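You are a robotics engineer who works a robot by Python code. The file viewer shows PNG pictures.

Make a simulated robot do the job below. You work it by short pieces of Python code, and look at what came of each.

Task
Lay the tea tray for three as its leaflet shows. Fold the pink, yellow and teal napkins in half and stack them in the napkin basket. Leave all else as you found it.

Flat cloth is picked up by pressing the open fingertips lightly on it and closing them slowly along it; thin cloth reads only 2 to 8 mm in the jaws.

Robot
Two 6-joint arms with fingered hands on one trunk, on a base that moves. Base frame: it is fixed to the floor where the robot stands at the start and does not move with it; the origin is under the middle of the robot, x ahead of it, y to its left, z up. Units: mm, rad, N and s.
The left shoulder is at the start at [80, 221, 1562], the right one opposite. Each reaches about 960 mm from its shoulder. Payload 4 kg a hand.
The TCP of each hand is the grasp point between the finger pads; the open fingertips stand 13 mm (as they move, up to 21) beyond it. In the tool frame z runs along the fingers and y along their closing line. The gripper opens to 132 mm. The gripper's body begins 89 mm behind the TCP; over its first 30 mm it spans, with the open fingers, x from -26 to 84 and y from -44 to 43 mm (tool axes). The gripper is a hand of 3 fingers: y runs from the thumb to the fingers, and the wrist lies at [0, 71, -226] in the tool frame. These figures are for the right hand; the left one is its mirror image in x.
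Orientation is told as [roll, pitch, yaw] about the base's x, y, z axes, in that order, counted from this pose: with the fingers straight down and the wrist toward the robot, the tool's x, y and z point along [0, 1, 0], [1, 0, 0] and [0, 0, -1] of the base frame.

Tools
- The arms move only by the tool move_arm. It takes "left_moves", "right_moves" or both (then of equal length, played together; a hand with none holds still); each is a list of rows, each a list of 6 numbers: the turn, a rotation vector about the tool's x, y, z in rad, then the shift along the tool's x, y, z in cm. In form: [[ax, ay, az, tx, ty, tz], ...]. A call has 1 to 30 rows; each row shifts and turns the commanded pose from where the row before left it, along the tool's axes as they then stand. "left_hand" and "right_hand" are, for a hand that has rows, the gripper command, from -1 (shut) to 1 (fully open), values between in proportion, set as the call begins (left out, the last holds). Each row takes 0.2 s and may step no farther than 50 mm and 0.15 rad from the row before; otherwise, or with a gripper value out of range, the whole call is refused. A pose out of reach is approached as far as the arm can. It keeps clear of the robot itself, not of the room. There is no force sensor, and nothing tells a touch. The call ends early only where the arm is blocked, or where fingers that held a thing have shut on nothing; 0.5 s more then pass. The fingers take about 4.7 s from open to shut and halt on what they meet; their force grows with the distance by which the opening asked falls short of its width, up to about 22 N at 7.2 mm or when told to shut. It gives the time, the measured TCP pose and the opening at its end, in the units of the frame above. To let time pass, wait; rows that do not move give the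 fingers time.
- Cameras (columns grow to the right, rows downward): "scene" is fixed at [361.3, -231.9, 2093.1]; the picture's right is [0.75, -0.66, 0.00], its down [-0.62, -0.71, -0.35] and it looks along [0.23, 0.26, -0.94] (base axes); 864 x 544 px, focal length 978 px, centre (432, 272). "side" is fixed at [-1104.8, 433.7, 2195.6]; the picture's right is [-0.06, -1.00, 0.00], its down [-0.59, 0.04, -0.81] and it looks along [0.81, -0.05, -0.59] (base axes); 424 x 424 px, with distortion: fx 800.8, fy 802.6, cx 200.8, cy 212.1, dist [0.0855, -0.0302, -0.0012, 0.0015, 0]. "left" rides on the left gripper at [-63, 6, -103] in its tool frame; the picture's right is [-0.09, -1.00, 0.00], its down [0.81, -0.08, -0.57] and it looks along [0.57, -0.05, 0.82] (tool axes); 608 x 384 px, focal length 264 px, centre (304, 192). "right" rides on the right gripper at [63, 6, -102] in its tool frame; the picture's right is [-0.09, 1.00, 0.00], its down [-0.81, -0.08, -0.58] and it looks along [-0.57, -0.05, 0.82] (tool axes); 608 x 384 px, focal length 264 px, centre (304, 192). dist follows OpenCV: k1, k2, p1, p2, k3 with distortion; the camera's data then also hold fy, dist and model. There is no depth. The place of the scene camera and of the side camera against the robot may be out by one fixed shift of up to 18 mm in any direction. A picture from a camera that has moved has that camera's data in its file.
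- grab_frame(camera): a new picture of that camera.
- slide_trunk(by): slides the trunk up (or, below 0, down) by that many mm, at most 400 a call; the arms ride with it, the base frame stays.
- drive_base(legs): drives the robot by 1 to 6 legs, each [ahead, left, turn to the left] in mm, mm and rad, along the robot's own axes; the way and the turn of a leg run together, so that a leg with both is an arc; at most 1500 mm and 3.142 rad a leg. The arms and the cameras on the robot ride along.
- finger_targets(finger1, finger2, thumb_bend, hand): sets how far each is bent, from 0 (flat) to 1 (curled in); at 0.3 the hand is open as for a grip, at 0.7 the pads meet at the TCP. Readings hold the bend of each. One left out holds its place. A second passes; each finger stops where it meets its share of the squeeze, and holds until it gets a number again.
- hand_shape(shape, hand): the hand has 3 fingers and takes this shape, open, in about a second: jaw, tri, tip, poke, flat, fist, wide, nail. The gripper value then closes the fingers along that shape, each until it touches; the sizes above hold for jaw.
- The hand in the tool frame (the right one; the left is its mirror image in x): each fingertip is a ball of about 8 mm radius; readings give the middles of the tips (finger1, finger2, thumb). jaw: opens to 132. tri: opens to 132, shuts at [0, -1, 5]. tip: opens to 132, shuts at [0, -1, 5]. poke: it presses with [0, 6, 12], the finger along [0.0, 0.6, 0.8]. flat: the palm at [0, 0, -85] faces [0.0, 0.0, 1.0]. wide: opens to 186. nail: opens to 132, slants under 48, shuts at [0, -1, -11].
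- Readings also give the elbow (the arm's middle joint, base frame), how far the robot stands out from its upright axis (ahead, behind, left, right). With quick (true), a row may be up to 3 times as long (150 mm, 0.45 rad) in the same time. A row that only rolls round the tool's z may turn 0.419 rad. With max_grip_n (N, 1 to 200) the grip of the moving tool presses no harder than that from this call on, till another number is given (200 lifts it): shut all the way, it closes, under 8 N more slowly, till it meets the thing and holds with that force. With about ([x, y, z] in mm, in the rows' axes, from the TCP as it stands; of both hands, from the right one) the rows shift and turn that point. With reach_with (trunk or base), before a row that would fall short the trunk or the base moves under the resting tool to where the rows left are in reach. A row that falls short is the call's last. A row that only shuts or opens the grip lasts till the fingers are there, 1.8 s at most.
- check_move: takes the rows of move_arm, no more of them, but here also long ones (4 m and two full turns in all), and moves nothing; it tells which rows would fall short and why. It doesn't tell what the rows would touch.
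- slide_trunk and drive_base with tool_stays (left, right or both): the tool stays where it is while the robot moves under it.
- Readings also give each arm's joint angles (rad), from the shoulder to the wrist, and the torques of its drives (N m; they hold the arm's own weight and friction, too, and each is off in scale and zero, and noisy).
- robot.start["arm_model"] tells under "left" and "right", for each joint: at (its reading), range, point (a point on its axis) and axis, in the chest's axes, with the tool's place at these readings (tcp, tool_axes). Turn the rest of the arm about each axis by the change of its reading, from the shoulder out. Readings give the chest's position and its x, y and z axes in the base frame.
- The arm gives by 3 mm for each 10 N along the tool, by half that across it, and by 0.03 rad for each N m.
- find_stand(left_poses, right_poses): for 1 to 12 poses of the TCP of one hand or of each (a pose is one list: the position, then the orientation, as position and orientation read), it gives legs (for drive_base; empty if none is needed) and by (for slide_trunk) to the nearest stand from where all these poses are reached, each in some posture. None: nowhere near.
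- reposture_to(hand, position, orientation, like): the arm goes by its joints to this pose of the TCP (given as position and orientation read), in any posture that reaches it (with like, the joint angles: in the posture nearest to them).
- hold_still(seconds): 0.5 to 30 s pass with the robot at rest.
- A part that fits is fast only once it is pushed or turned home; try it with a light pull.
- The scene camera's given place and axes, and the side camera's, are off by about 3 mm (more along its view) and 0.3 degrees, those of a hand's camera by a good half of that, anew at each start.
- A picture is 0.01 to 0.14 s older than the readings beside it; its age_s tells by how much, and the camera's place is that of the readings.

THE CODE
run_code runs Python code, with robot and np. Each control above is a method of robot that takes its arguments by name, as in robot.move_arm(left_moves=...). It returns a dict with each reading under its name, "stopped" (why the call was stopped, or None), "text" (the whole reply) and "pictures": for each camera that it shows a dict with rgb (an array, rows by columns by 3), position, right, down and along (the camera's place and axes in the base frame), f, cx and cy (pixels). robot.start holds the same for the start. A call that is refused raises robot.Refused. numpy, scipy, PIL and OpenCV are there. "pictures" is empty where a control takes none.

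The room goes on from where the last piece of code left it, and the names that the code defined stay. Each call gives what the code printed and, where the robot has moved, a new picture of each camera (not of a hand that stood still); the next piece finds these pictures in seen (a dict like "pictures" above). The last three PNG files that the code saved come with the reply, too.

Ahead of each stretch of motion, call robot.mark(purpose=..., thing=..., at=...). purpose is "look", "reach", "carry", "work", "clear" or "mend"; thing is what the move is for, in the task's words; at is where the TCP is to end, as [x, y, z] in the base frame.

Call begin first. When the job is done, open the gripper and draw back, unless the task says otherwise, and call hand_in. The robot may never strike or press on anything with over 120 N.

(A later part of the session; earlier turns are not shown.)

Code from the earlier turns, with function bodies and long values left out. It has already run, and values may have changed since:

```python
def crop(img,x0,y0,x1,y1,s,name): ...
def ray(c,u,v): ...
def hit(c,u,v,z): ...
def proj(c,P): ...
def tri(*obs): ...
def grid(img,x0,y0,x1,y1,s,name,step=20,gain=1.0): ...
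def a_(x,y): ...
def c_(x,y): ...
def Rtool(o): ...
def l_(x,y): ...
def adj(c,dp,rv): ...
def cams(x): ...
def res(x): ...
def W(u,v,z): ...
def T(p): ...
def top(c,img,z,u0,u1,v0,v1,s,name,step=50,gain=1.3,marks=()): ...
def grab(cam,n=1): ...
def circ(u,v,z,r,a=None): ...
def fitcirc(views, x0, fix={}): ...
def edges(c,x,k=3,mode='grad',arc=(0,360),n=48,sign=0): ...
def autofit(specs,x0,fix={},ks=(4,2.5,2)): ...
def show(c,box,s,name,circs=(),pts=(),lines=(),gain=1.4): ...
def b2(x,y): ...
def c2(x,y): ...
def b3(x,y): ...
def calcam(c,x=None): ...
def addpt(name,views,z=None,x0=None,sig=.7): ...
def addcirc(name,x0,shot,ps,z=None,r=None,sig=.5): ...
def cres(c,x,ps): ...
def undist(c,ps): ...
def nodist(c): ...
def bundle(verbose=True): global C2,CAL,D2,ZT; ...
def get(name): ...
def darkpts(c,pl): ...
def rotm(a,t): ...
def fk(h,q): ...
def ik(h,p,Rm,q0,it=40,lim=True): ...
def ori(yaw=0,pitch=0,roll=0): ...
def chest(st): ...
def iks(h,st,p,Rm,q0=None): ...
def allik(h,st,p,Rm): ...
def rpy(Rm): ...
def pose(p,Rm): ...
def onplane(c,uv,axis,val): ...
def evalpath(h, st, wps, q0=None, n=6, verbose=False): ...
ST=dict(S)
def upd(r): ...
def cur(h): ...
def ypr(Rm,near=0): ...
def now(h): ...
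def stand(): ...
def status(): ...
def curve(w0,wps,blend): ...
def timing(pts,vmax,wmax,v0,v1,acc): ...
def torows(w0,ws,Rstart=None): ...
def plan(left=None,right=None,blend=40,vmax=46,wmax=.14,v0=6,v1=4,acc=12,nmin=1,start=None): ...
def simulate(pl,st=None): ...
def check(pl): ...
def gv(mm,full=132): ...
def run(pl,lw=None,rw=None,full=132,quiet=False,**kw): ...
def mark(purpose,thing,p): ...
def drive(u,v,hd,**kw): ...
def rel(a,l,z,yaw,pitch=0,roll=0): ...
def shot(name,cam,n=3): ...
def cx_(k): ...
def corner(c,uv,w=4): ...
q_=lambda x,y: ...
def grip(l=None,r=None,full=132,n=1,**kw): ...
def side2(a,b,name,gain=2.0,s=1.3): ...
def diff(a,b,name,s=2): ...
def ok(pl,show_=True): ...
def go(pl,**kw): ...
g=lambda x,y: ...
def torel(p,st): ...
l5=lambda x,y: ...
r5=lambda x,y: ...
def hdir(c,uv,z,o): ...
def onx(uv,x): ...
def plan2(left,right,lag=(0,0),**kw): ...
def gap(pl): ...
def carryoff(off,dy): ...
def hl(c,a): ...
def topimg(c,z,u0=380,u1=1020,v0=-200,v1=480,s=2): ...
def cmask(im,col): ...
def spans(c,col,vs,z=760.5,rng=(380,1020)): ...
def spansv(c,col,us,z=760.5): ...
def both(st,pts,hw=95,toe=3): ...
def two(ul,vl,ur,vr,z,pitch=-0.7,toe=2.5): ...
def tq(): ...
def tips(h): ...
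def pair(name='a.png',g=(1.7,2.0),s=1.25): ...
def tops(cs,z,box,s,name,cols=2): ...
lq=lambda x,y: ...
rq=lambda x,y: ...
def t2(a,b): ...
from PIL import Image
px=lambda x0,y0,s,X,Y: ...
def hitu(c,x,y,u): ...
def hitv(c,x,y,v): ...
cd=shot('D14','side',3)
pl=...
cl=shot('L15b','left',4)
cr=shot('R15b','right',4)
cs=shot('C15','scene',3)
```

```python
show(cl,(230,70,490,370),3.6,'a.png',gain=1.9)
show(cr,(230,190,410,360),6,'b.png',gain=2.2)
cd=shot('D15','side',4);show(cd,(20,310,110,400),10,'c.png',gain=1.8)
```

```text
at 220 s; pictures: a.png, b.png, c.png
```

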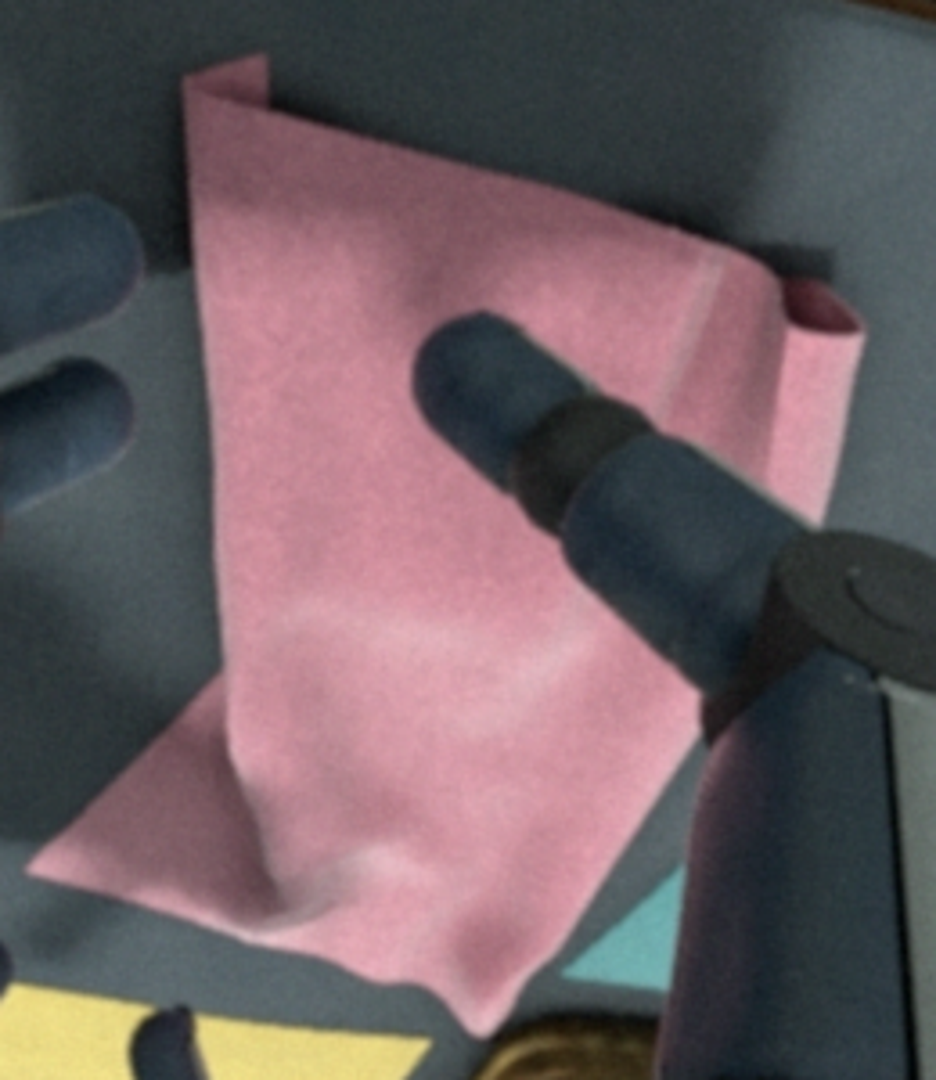

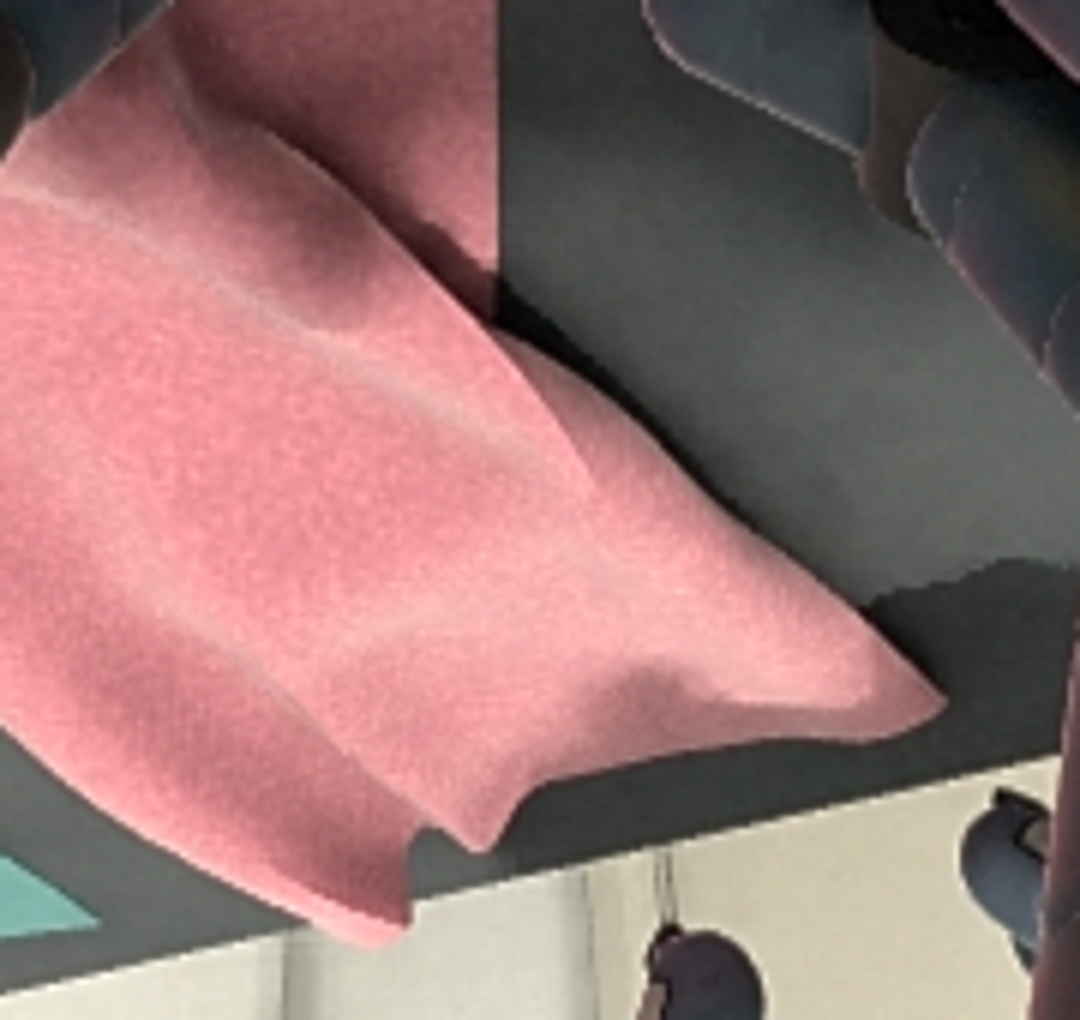

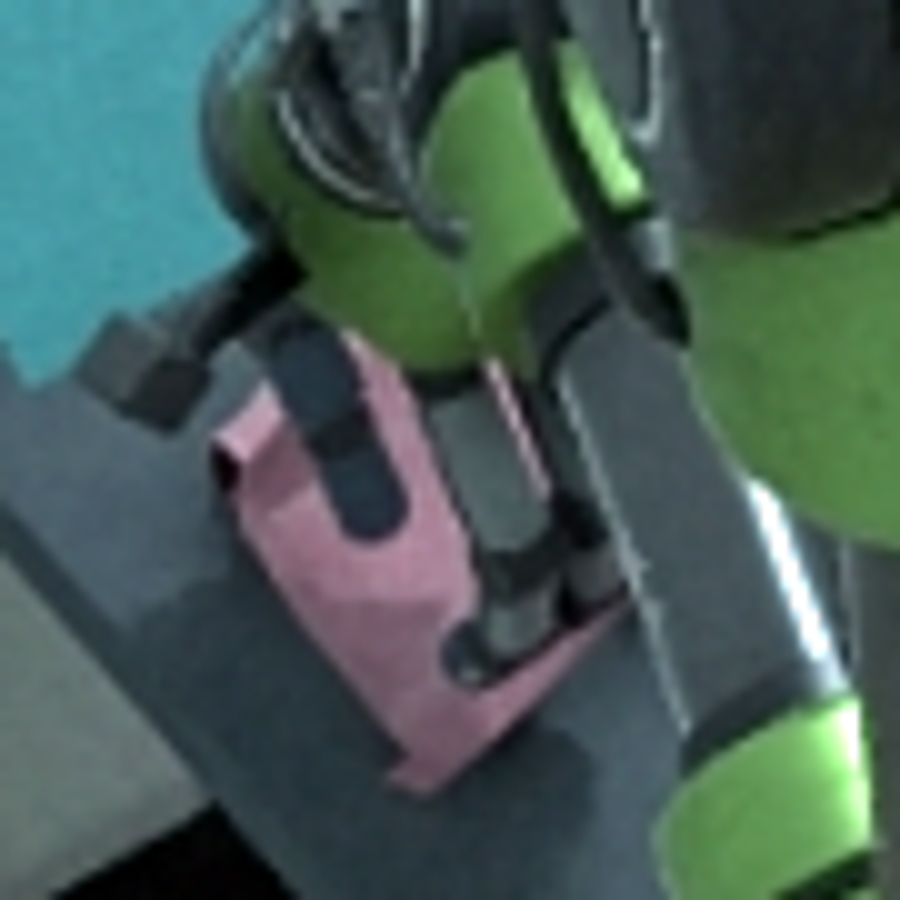

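```python
mark('mend','pink napkin',(552,408,773))
t0=tq()
pl=plan(left=[(552,408,792,-172,-.7),(552,408,773.4,-172,-.7)],right=[(552.5,222.5,792,162,-.9),(552.5,222.5,773.6,162,-.9)],blend=10,vmax=16,acc=4,v0=5,v1=1.5)
go(pl)
print(t0,tq(),tips('left'),tips('right'))
cl=shot('L16b','left',4); cr=shot('R16b','right',4)
Image.fromarray(np.clip(np.hstack([cl['rgb'][20:300,150:480]*1.7,cr['rgb'][20:300,130:460]*2.1]),0,255).astype(np.uint8)).resize((1650,700),Image.BICUBIC).save('a.png')
```

```text
t 221.5 stopped: None stand [ 105.1  273.2 1348.2   -0.8]
  left [ 552.1  408.2  775.3 -171.7   -0.5    0. ] w 35.4 q [-0.3  -0.18  1.95 -0.31 -1.15 -2.65]
  right [552.  222.2 774.8 161.9  -0.7  -0.1] w 36.2 q [-0.58 -0.05  1.82 -0.53 -1.33 -2.25]
{'left': [-0.1, 5.1, 9.3, -0.2, 0.5, 0.0], 'right': [0.2, 9.6, 9.4, -0.1, 0.6, -0.3]} {'left': [0.3, 3.7, 7.6, 0.1, 0.3, 0.1], 'right': [-0.2, 8.3, 8.2, -0.1, 0.5, -0.2]} [[525.1 415.9 770.5]
 [528.4 393.5 770.4]
 [576.9 411.9 771.3]] [[523.3 219.2 770.8]
 [530.3 241.8 770.5]
 [578.  213.9 770.5]]
at 221 s; pictures: scene, right, left, side, a.png
```

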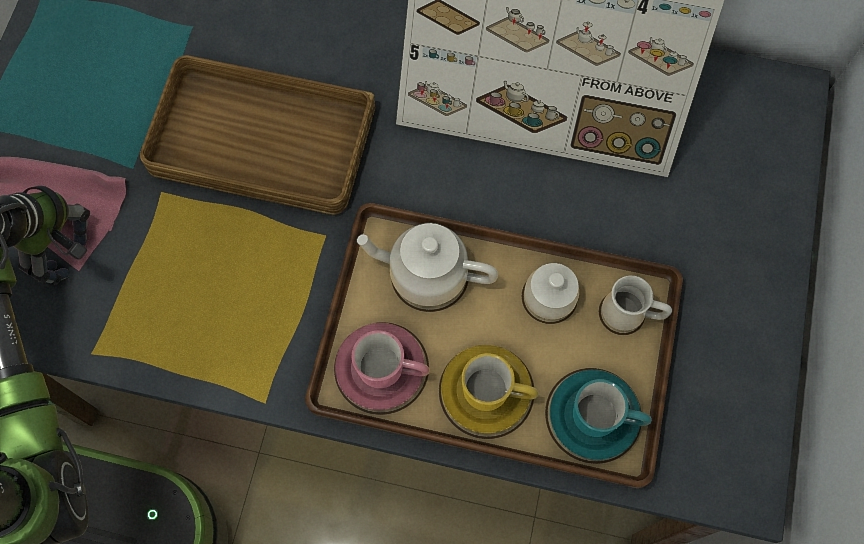

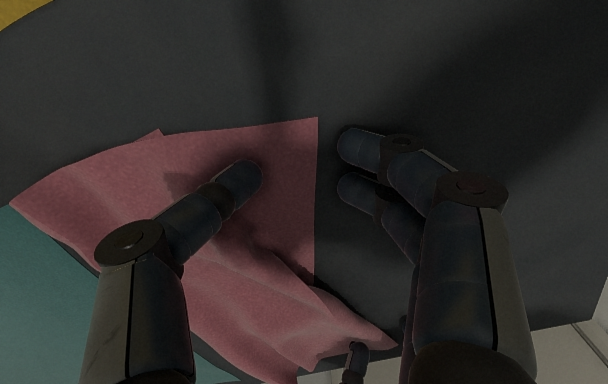

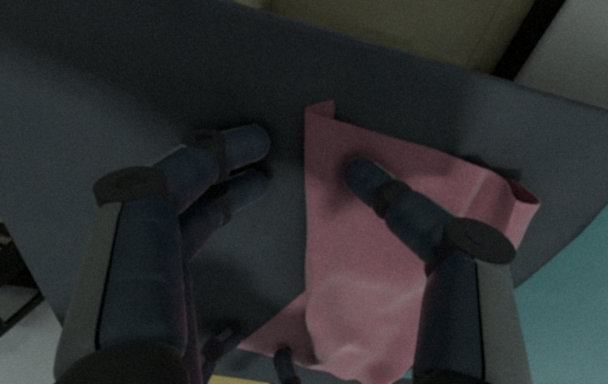

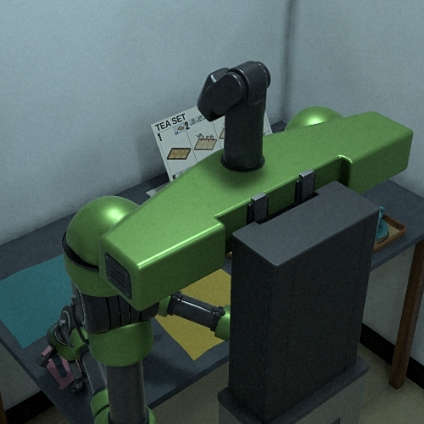

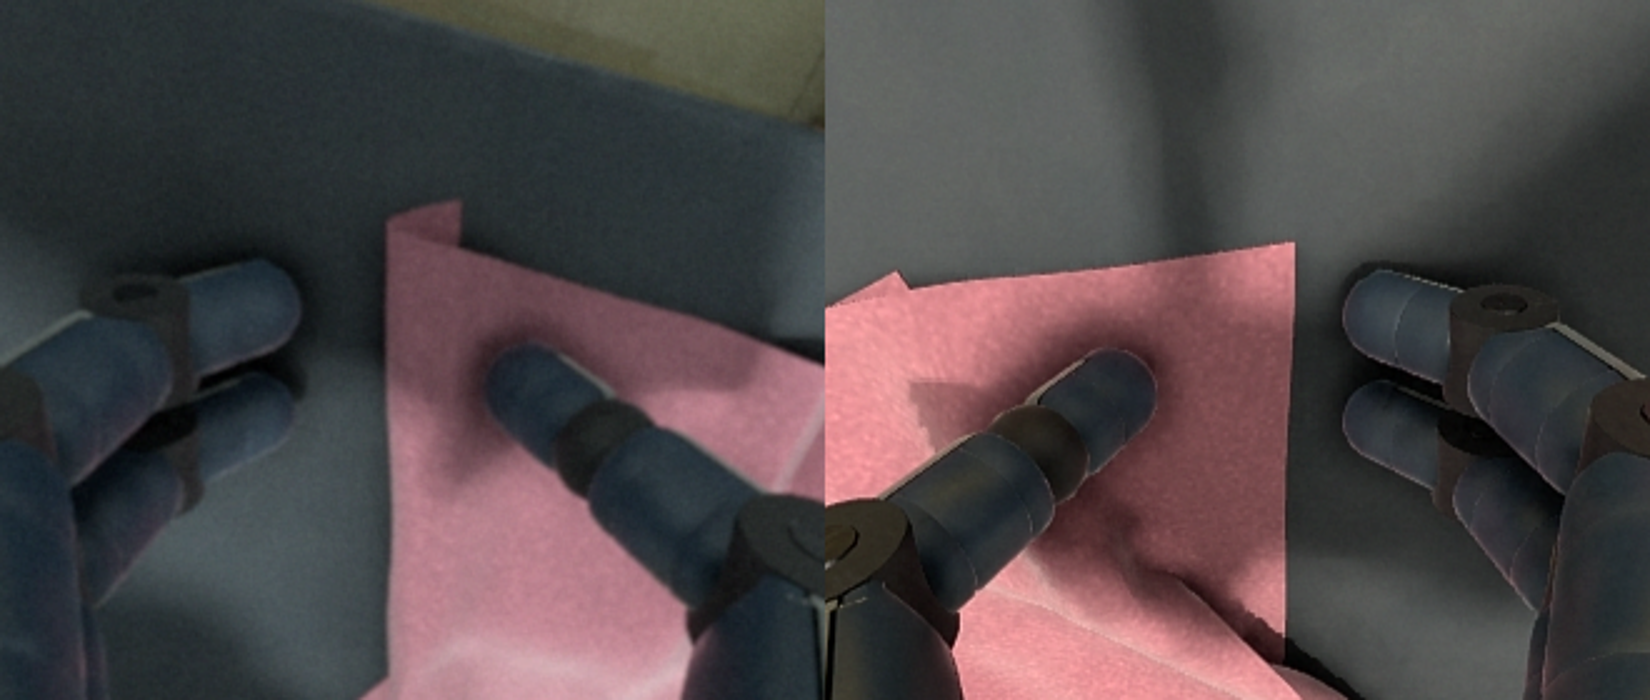

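```python
mark('mend','pink napkin',(568,410,773))
rows=[[0,0,0,0,-.2,0]]*8
r=upd(robot.move_arm(left_moves=rows,right_moves=rows,left_hand=-1,right_hand=-1,max_grip_n=7));status()
print(tq(),tips('left'),tips('right'))
cl=shot('L17b','left',4); cr=shot('R17b','right',4)
def hands(cl,cr,name='a.png'): Image.fromarray(np.clip(np.hstack([cl['rgb'][20:300,150:480]*1.7,cr['rgb'][20:300,130:460]*2.1]),0,255).astype(np.uint8)).resize((1650,700),Image.BICUBIC).save(name)
hands(cl,cr)
```

```text
t 223.6 stopped: None stand [ 105.1  273.3 1348.    -0.8]
  left [ 567.6  410.6  773.8 -171.8   -0.8   -0. ] w 7.8 q [-0.27 -0.14  1.91 -0.3  -1.14 -2.68]
  right [567.9 216.9 775.8 161.8  -0.7   0.1] w 0.0 q [-0.54 -0.02  1.79 -0.52 -1.31 -2.28]
{'left': [0.2, 5.1, 9.1, -0.2, 0.6, 0.1], 'right': [-0.8, 8.2, 5.9, 0.3, 0.5, -0.1]} [[562.9 421.6 771. ]
 [568.  398.8 771.1]
 [582.  412.5 771.6]] [[560.1 206.6 768.4]
 [568.  229.3 768.2]
 [576.5 214.2 770. ]]
at 224 s; pictures: scene, right, left, side, a.png
```

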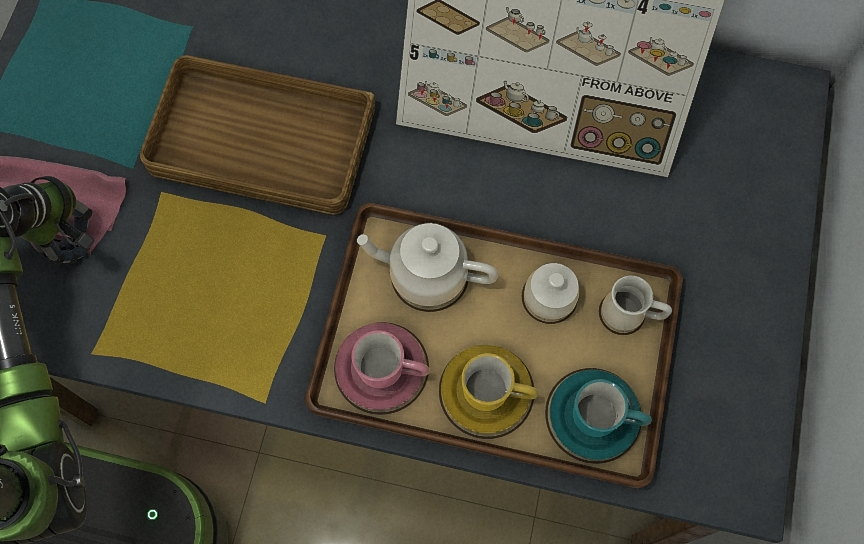

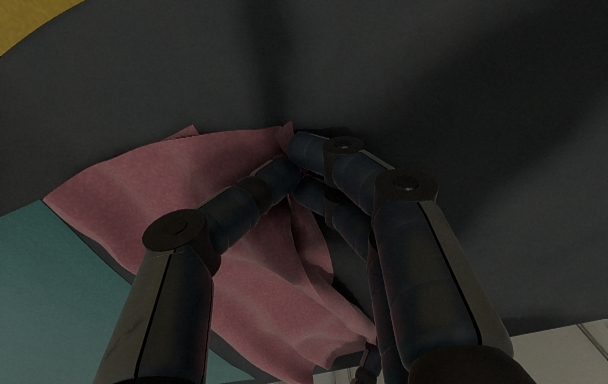

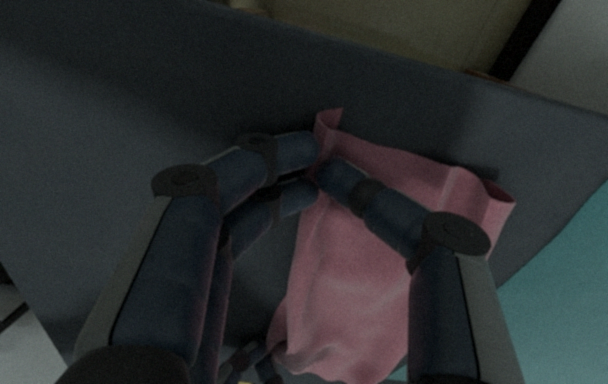

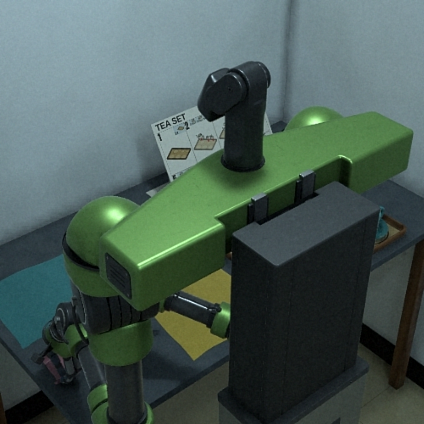

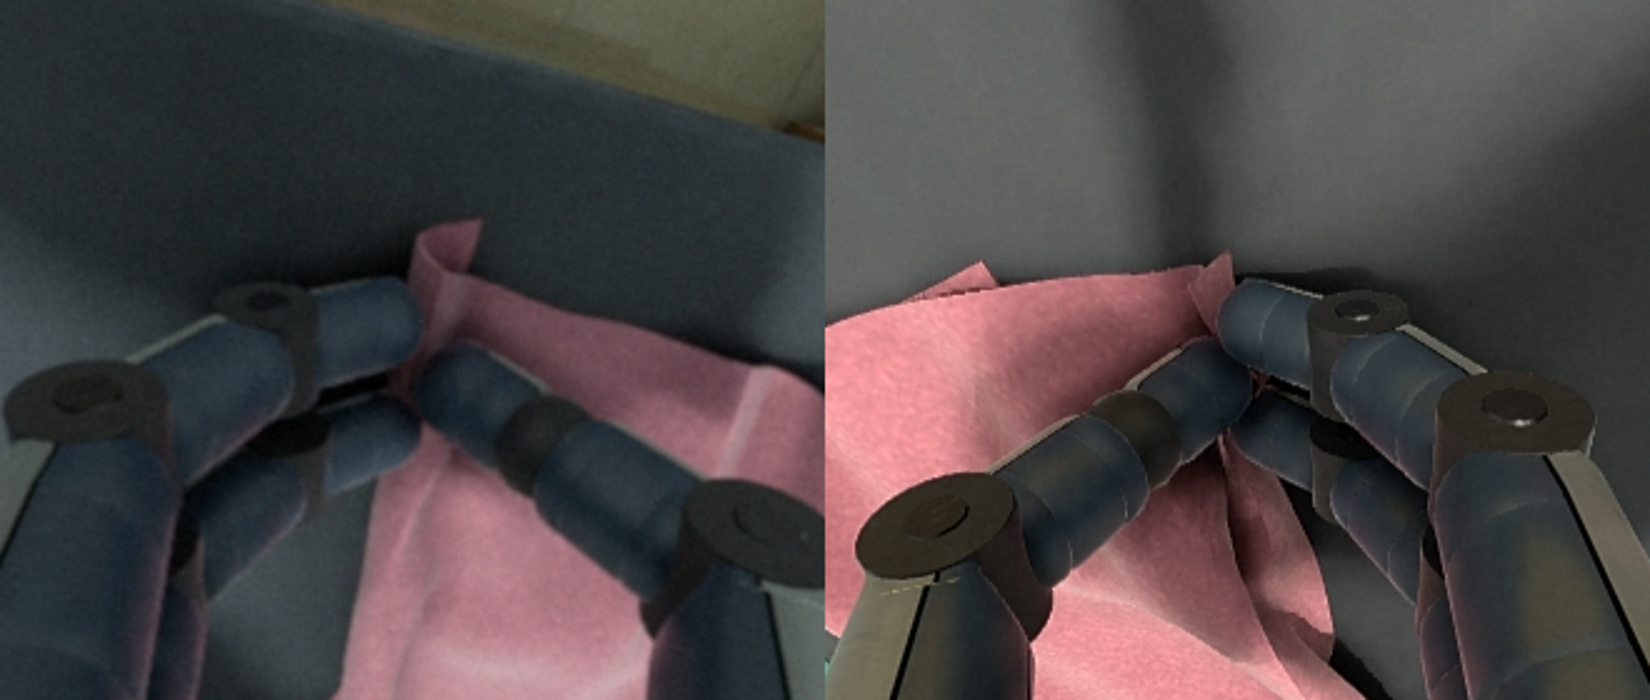

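```python
show(cr,(240,105,360,265),7,'a.png',gain=3.2)
show(cl,(270,95,390,255),7,'b.png',gain=2.6)
print(ST['text'])
```

```text
time: 223.6
left_position: [217.8, 665.8, 773.8]
left_orientation: [-0.002, -0.014, -2.37]
left_gripper_width: 7.8
left_shape: jaw
left_bend: [0.72, 0.73, 0.65]
left_fingertips: [[-11.5, 3.0, 2.9], [11.8, 1.2, 2.7], [0.2, -14.6, 2.0]]
left_joint angles: [-0.274, -0.145, 0.0, 1.911, -0.295, -1.145, -2.676]
left_joint torques: [0.15, 5.07, -0.26, 9.12, -0.19, 0.58, 0.06]
left_elbow: [-154.0, 503.0, 972.0]
right_position: [331.9, 509.3, 775.8]
right_orientation: [0.003, -0.012, -2.831]
right_gripper_width: 0.0
right_shape: jaw
right_bend: [0.71, 0.71, 0.7]
right_fingertips: [[12.2, 4.1, 7.5], [-11.8, 3.6, 7.6], [-0.1, -9.1, 5.7]]
right_joint angles: [-0.541, -0.023, 0.0, 1.792, -0.515, -1.311, -2.281]
right_joint torques: [-0.78, 8.25, 0.66, 5.91, 0.31, 0.49, -0.07]
right_elbow: [128.0, 175.0, 972.0]
left joints allow a turn about the tool's z of: [0.175, -1.396]
right joints allow a turn about the tool's z of: [1.047, -0.524]
trunk travel left (down, up): [-601.0, 239.0]
robot x, y, heading: [-75.6, 282.9, 0.614]
stands out: [520.0, 290.0, 310.0, 320.0]
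chest position: [-75.3, 282.7, 1348.0]
chest axes: [[0.8162, 0.5778, -0.001], [-0.5778, 0.8162, -0.0002], [0.0008, 0.0007, 1.0]]
at 224 s; pictures: a.png, b.png
```

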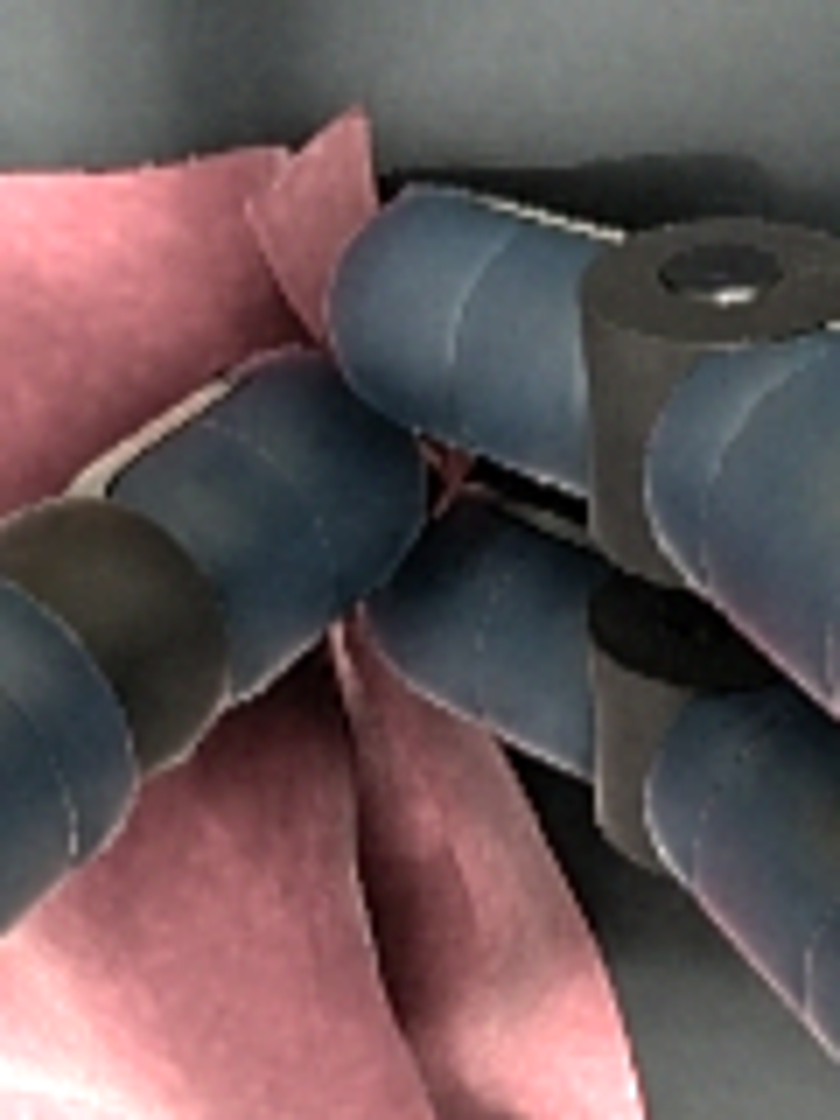

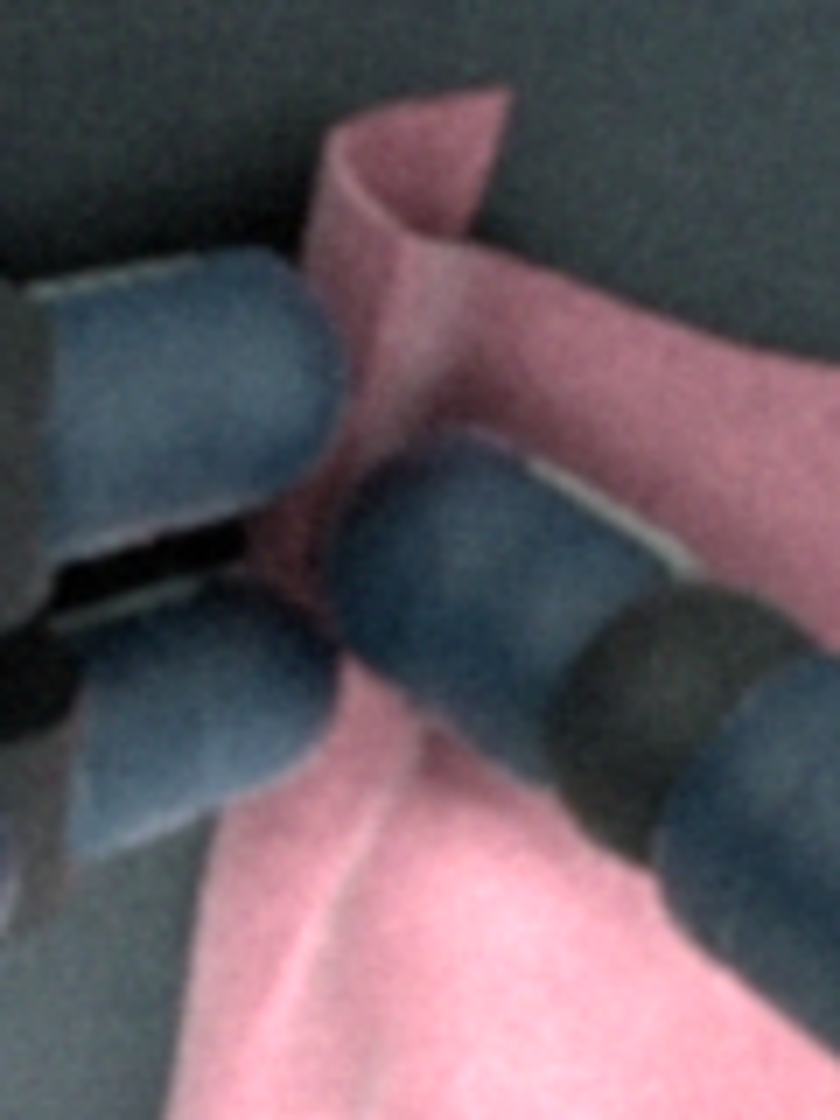

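```python
mark('mend','pink napkin',(574,412,830))
pl=plan(left=[(568,411,795,-172,-.7),(574,412,832,-173,-.7)],right=[(568,217,797,162,-.7),(574,214,834,167,-.7)],blend=15,vmax=14,acc=3,v0=3,v1=6)
r=run(pl)
print(r['text'][:700])
cl=shot('L18','left',4); cr=shot('R18','right',4)
hands(cl,cr)
```

```text
t 225.9 stopped: None stand [ 105.1  273.2 1348.    -0.8]
  left [ 574.2  412.1  831.1 -173.1   -0.9    0. ] w 5.7 q [-0.26 -0.1   2.04 -0.26 -1.3  -2.76]
  right [573.4 214.3 831.8 167.1  -1.   -0.1] w 0.0 q [-0.52  0.    1.93 -0.44 -1.41 -2.46]
time: 225.9
left_position: [222.3, 670.9, 831.1]
left_orientation: [-0.002, -0.016, -2.393]
left_gripper_width: 5.7
left_shape: jaw
left_bend: [0.73, 0.73, 0.65]
left_fingertips: [[-12.2, 2.3, 2.7], [11.8, -0.4, 3.9], [0.4, -12.7, 2.1]]
left_joint angles: [-0.26, -0.105, 0.0, 2.042, -0.255, -1.3, -2.763]
left_joint torques: [0.6, 7.25, 0.3, 9.5, -0.06, 0.33, -0.03]
left_elbow: [-140.0, 508.0, 971.0]
right_position: [337.9, 510.4, 831.8]
right_orientation: [0.005, -0.016, -2.738]
right_gripper_width: 0.0
right_shape: jaw
right_bend: [0.72, 0.72, 0.7]
right_fingertips: [[11.8, 3.5, 5.8], [-12.1, 2.2, 5.5], [0.7, -7.8, 5.4]]
right_joint angles: [-0.515, 0.002, 0.0, 1.932, -0.443, -1.408, -2.461
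at 227 s; pictures: scene, right, left, side, a.png
```

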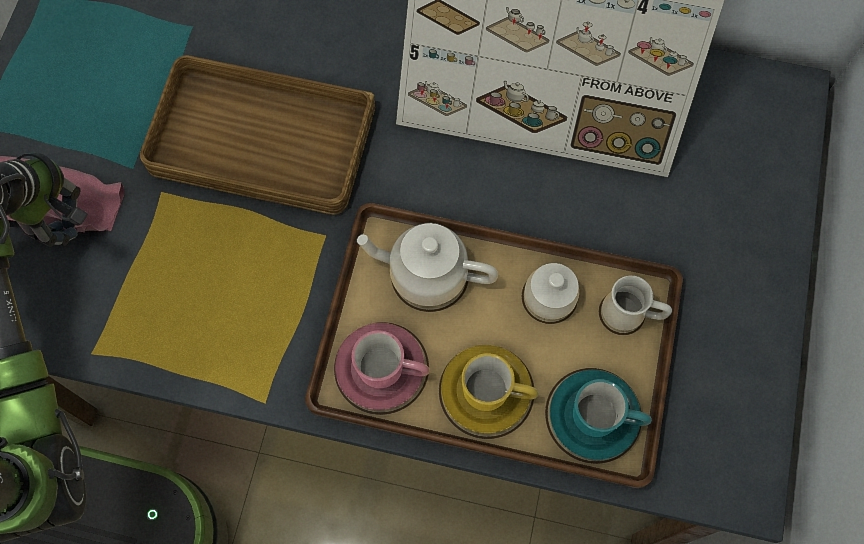

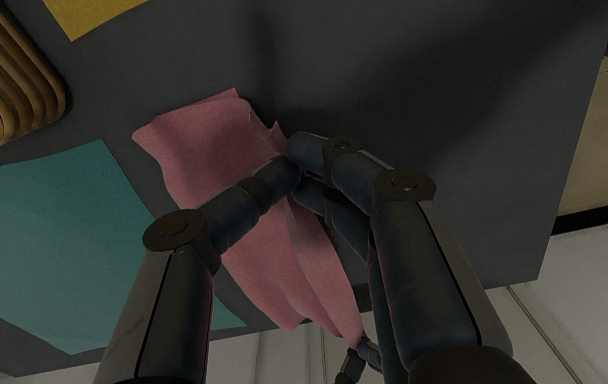

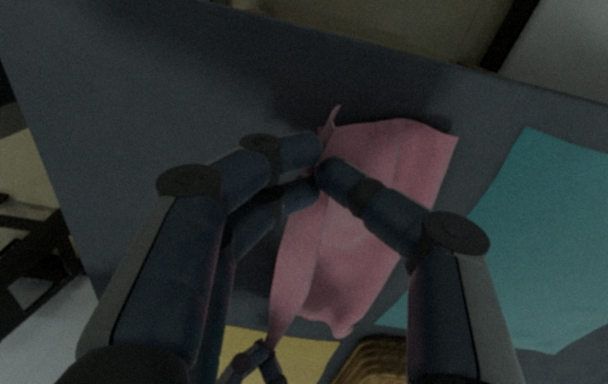

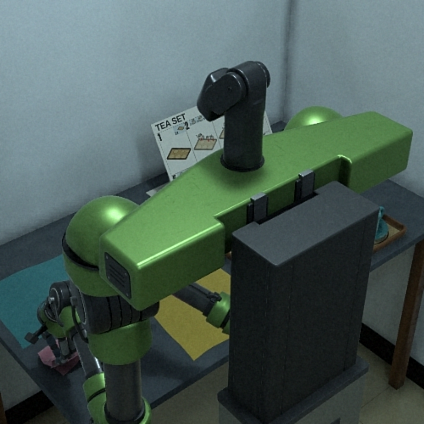

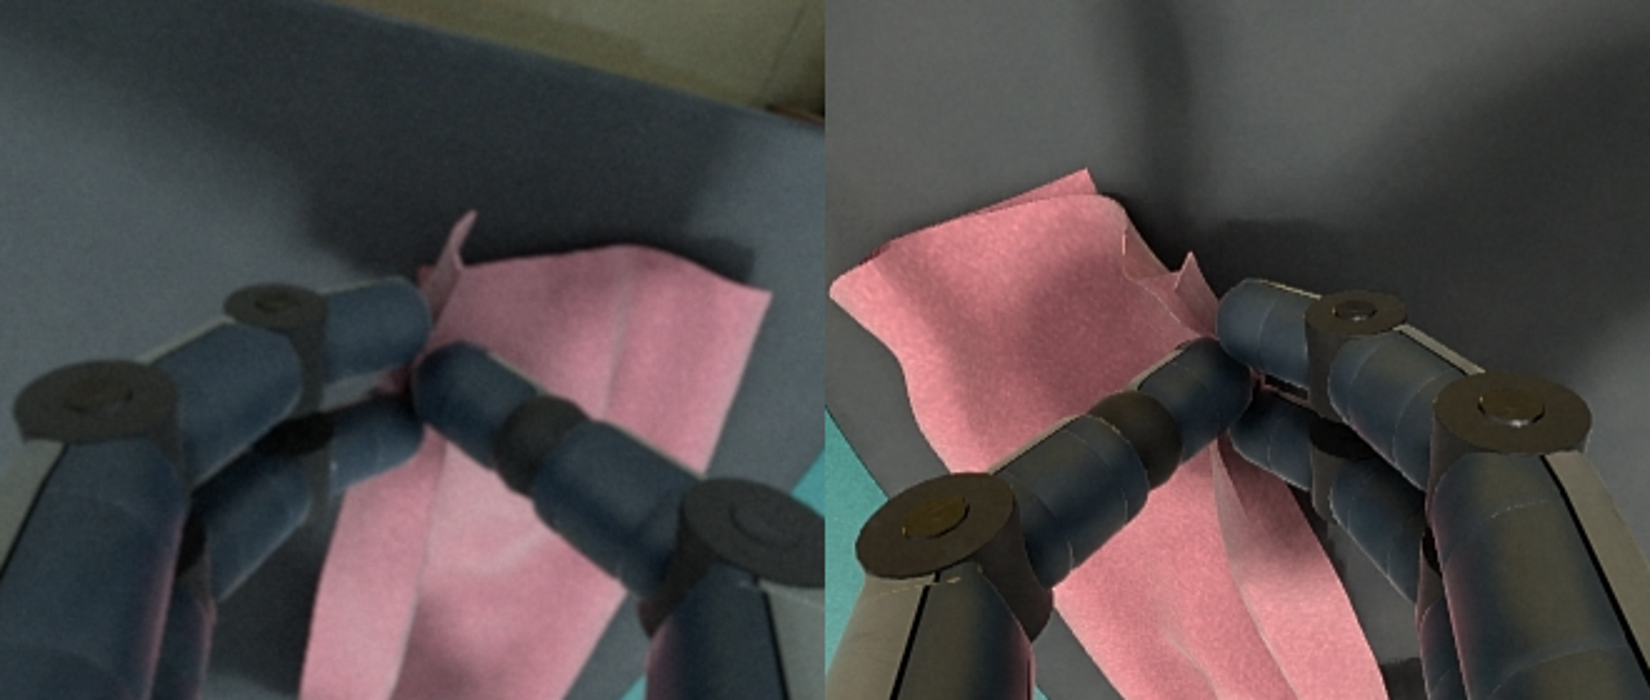

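```python
S_=(100,3.5,1348,0)
eL=rel(*torel((745,3.5+102,1085,-174),S_));eR=rel(*torel((745,3.5-102,1085,174),S_))
eL=eL[:4]+(-.7,);eR=eR[:4]+(-.7,)
print(np.round(eL,1),np.round(eR,1))
pl=plan(left=[(640,405,1030,-174,-.7),eL],right=[(640,203,1030,172,-.7),eR],blend=50,vmax=34,acc=6,v0=6,v1=3)
simulate(pl);print([round(float(np.linalg.norm(a[:3]-b[:3]))) for a,b in zip(pl['left']['ws'],pl['right']['ws'])])
mark('carry','pink napkin',(745,105,1085))
go(pl)
cl=shot('L19','left',3); cr=shot('R19','right',3); cs=shot('C19','scene',3); cd=shot('D19','side',3)
hands(cl,cr)
show(cs,(0,0,260,260),3.5,'b.png',gain=1.6)
```

```text
[ 751.5  366.  1085.  -174.8   -0.7] [ 748.5  162.  1085.   173.2   -0.7]
left 15 rows; margins [0.23, 0.22, 0.2, 0.18, 0.16, 0.13, 0.11, 0.09, 0.08, 0.08, 0.08, 0.09, 0.09, 0.09, 0.09] max dq 0.09 q end [-0.25  0.66  1.77 -0.23 -1.77 -2.91]
right 15 rows; margins [0.53, 0.5, 0.46, 0.42, 0.37, 0.32, 0.27, 0.22, 0.18, 0.15, 0.13, 0.11, 0.1, 0.1, 0.09] max dq 0.08 q end [-0.25  0.66  1.77 -0.23 -1.77 -2.91]
[198, 198, 199, 199, 200, 200, 201, 202, 202, 203, 203, 203, 204, 204, 204]
t 231.4 stopped: None stand [ 105.1  273.2 1348.    -0.8]
  left [ 750.9  365.7 1085.5 -174.6   -0.5    0.1] w 5.7 q [-0.25  0.66  1.78 -0.23 -1.78 -2.91]
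  right [ 748.1  161.8 1085.1  172.8   -0.4   -0.2] w 0.0 q [-0.25  0.66  1.78 -0.24 -1.78 -2.91]
at 235 s; pictures: scene, right, left, side, a.png, b.png
```

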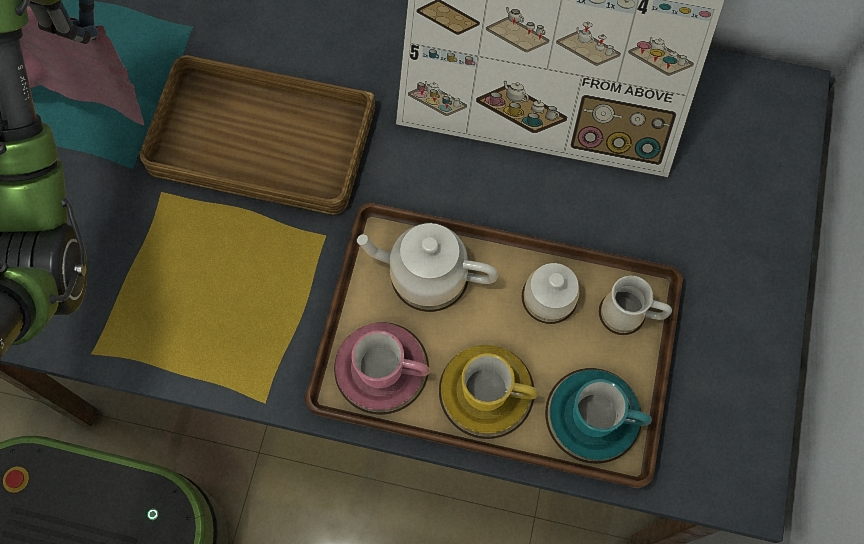

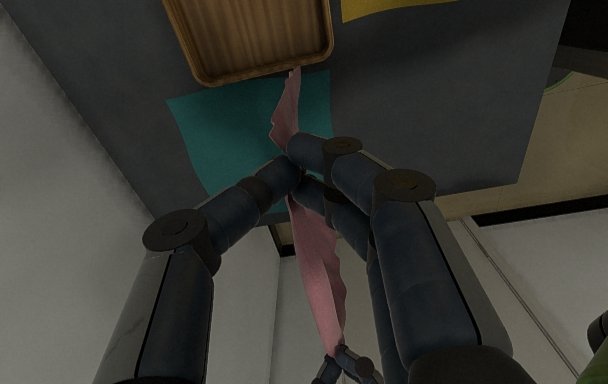

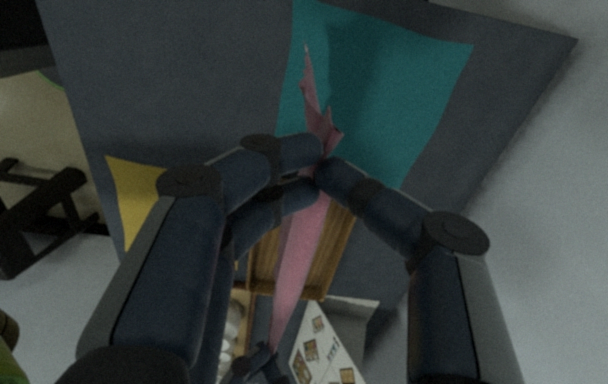

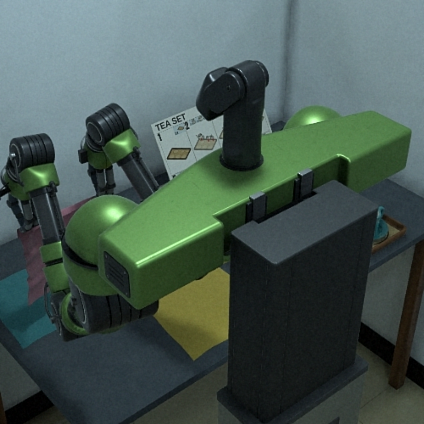

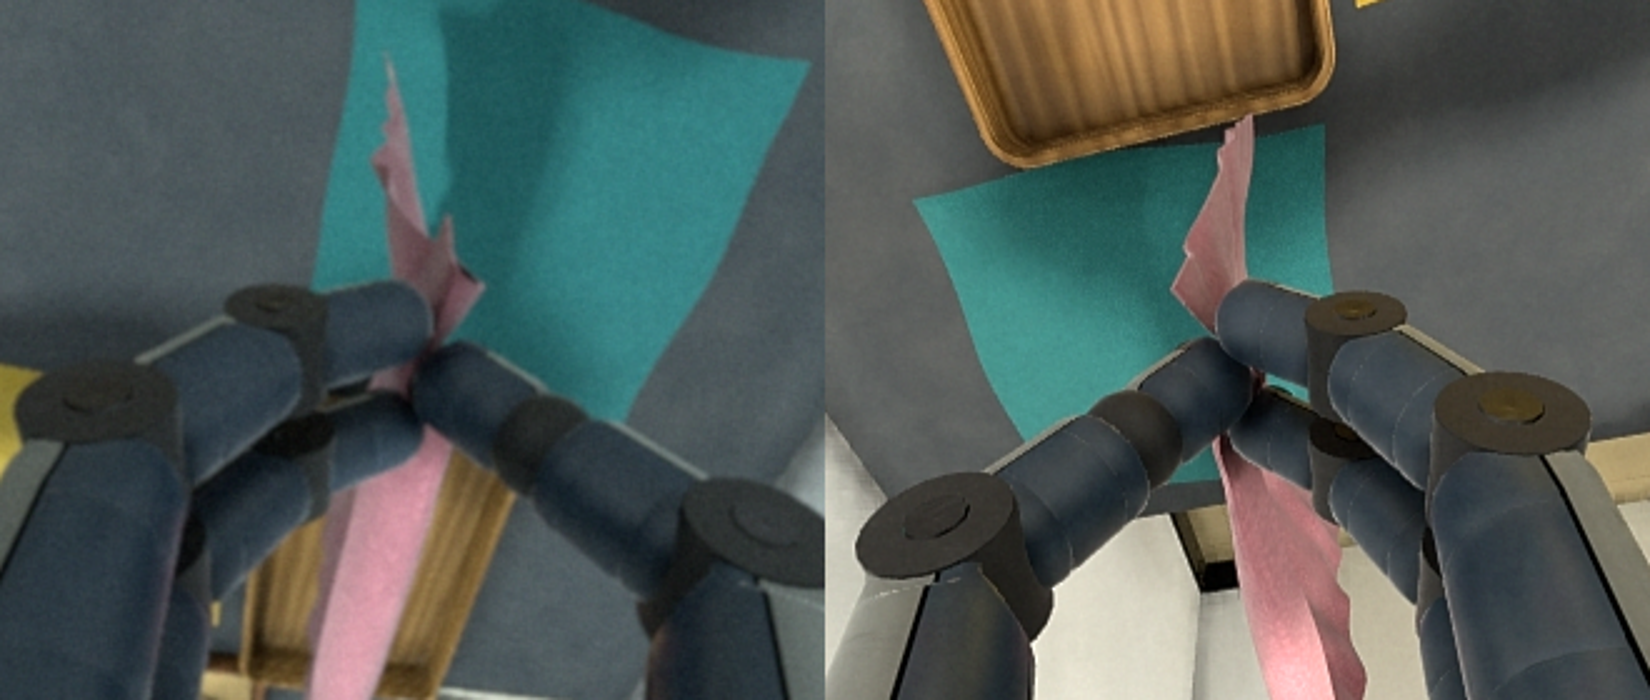

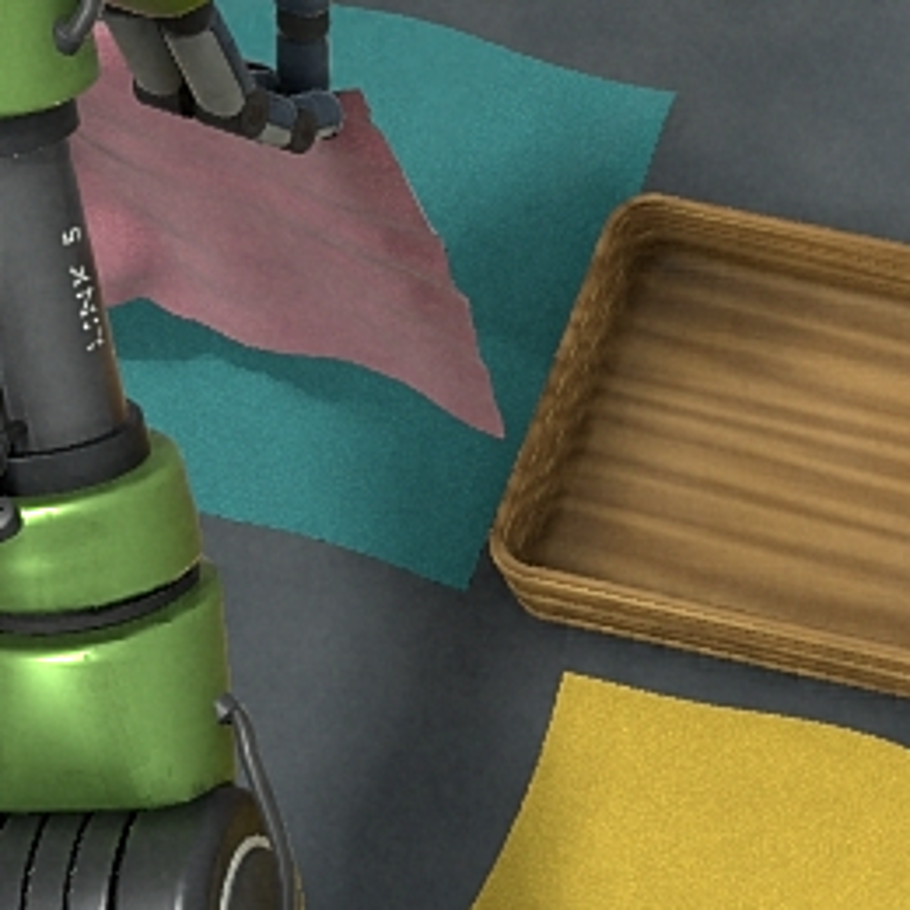

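```python
p,e=tri((cs,503/3.5-.5,437/3.5-.5),(cr,300.3,65.5));print('R low',T(p).round(),e)
p,e=tri((cs,360/3.5-.5,88/3.5-.5),(cr,130+(1172-825)/2.5-.5,20+287/2.5-.5));print('R top',T(p).round(),e)
show(cd,(0,170,130,320),6,'a.png',gain=1.8)
p,e=tri((cd,28,305),(cl,304.3,41.5));print('L low',T(p).round(),e)
for X,Y in((503,437),(380,370),(250,343),(145,297)): print(hitu(cs,X/3.5-.5,Y/3.5-.5,750))
```

```text
R low [747. 154. 841.] [0.4, 0.4]
R top [ 757.  141. 1078.] [0.1, 0.1]
L low [742. 398. 862.] [0.0, 0.0]
[750. 156. 834.]
[750. 198. 873.]
[750. 253. 873.]
[750. 290. 895.]
at 235 s; pictures: a.png
```

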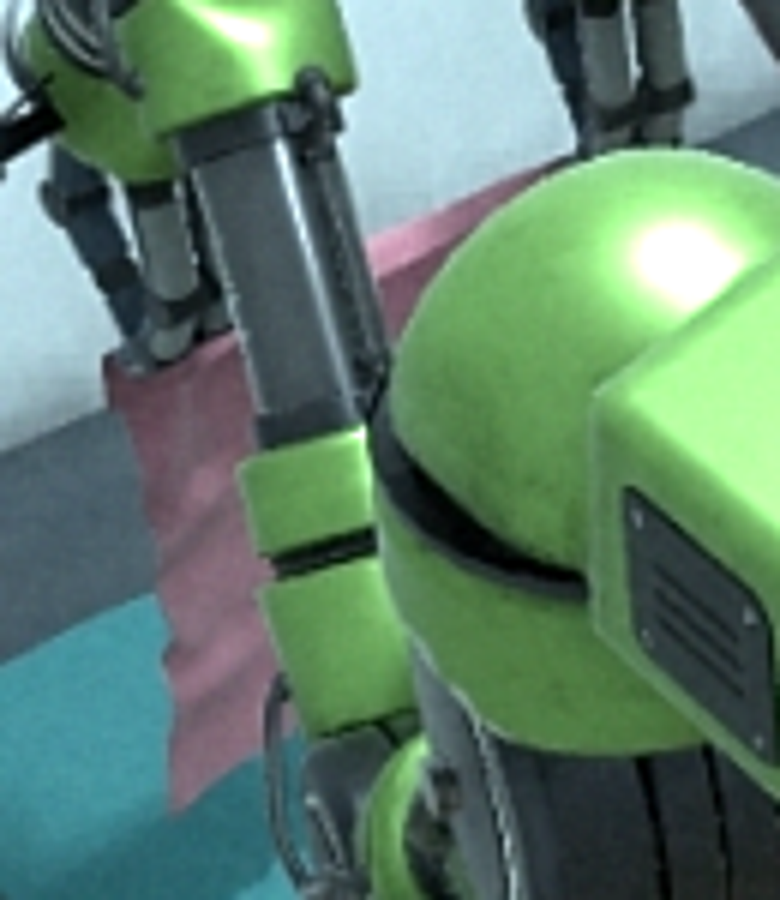

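```python
mark('carry','pink napkin',(745,102,1085))
drive(100,1,0)
cl=shot('L20','left',3); cr=shot('R20','right',3); cs=shot('C20','scene',3)
hands(cl,cr)
show(cs,(60,0,420,260),2.6,'b.png',gain=1.5)
```

```text
[-3.114955794812474, -272.2581744777196, 0.014318530717958633]
t 237.4 stopped: None stand [  94.3    2.6 1348.     0. ]
  left [ 745.1  104.3 1085.1 -173.9   -0.6   -0.1] w 5.7 q [-0.25  0.66  1.78 -0.23 -1.78 -2.91]
  right [ 744.4 -100.1 1085.2  174.    -0.6   -0. ] w 0.0 q [-0.25  0.66  1.78 -0.23 -1.78 -2.91]
at 242 s; pictures: scene, right, left, side, a.png, b.png
```

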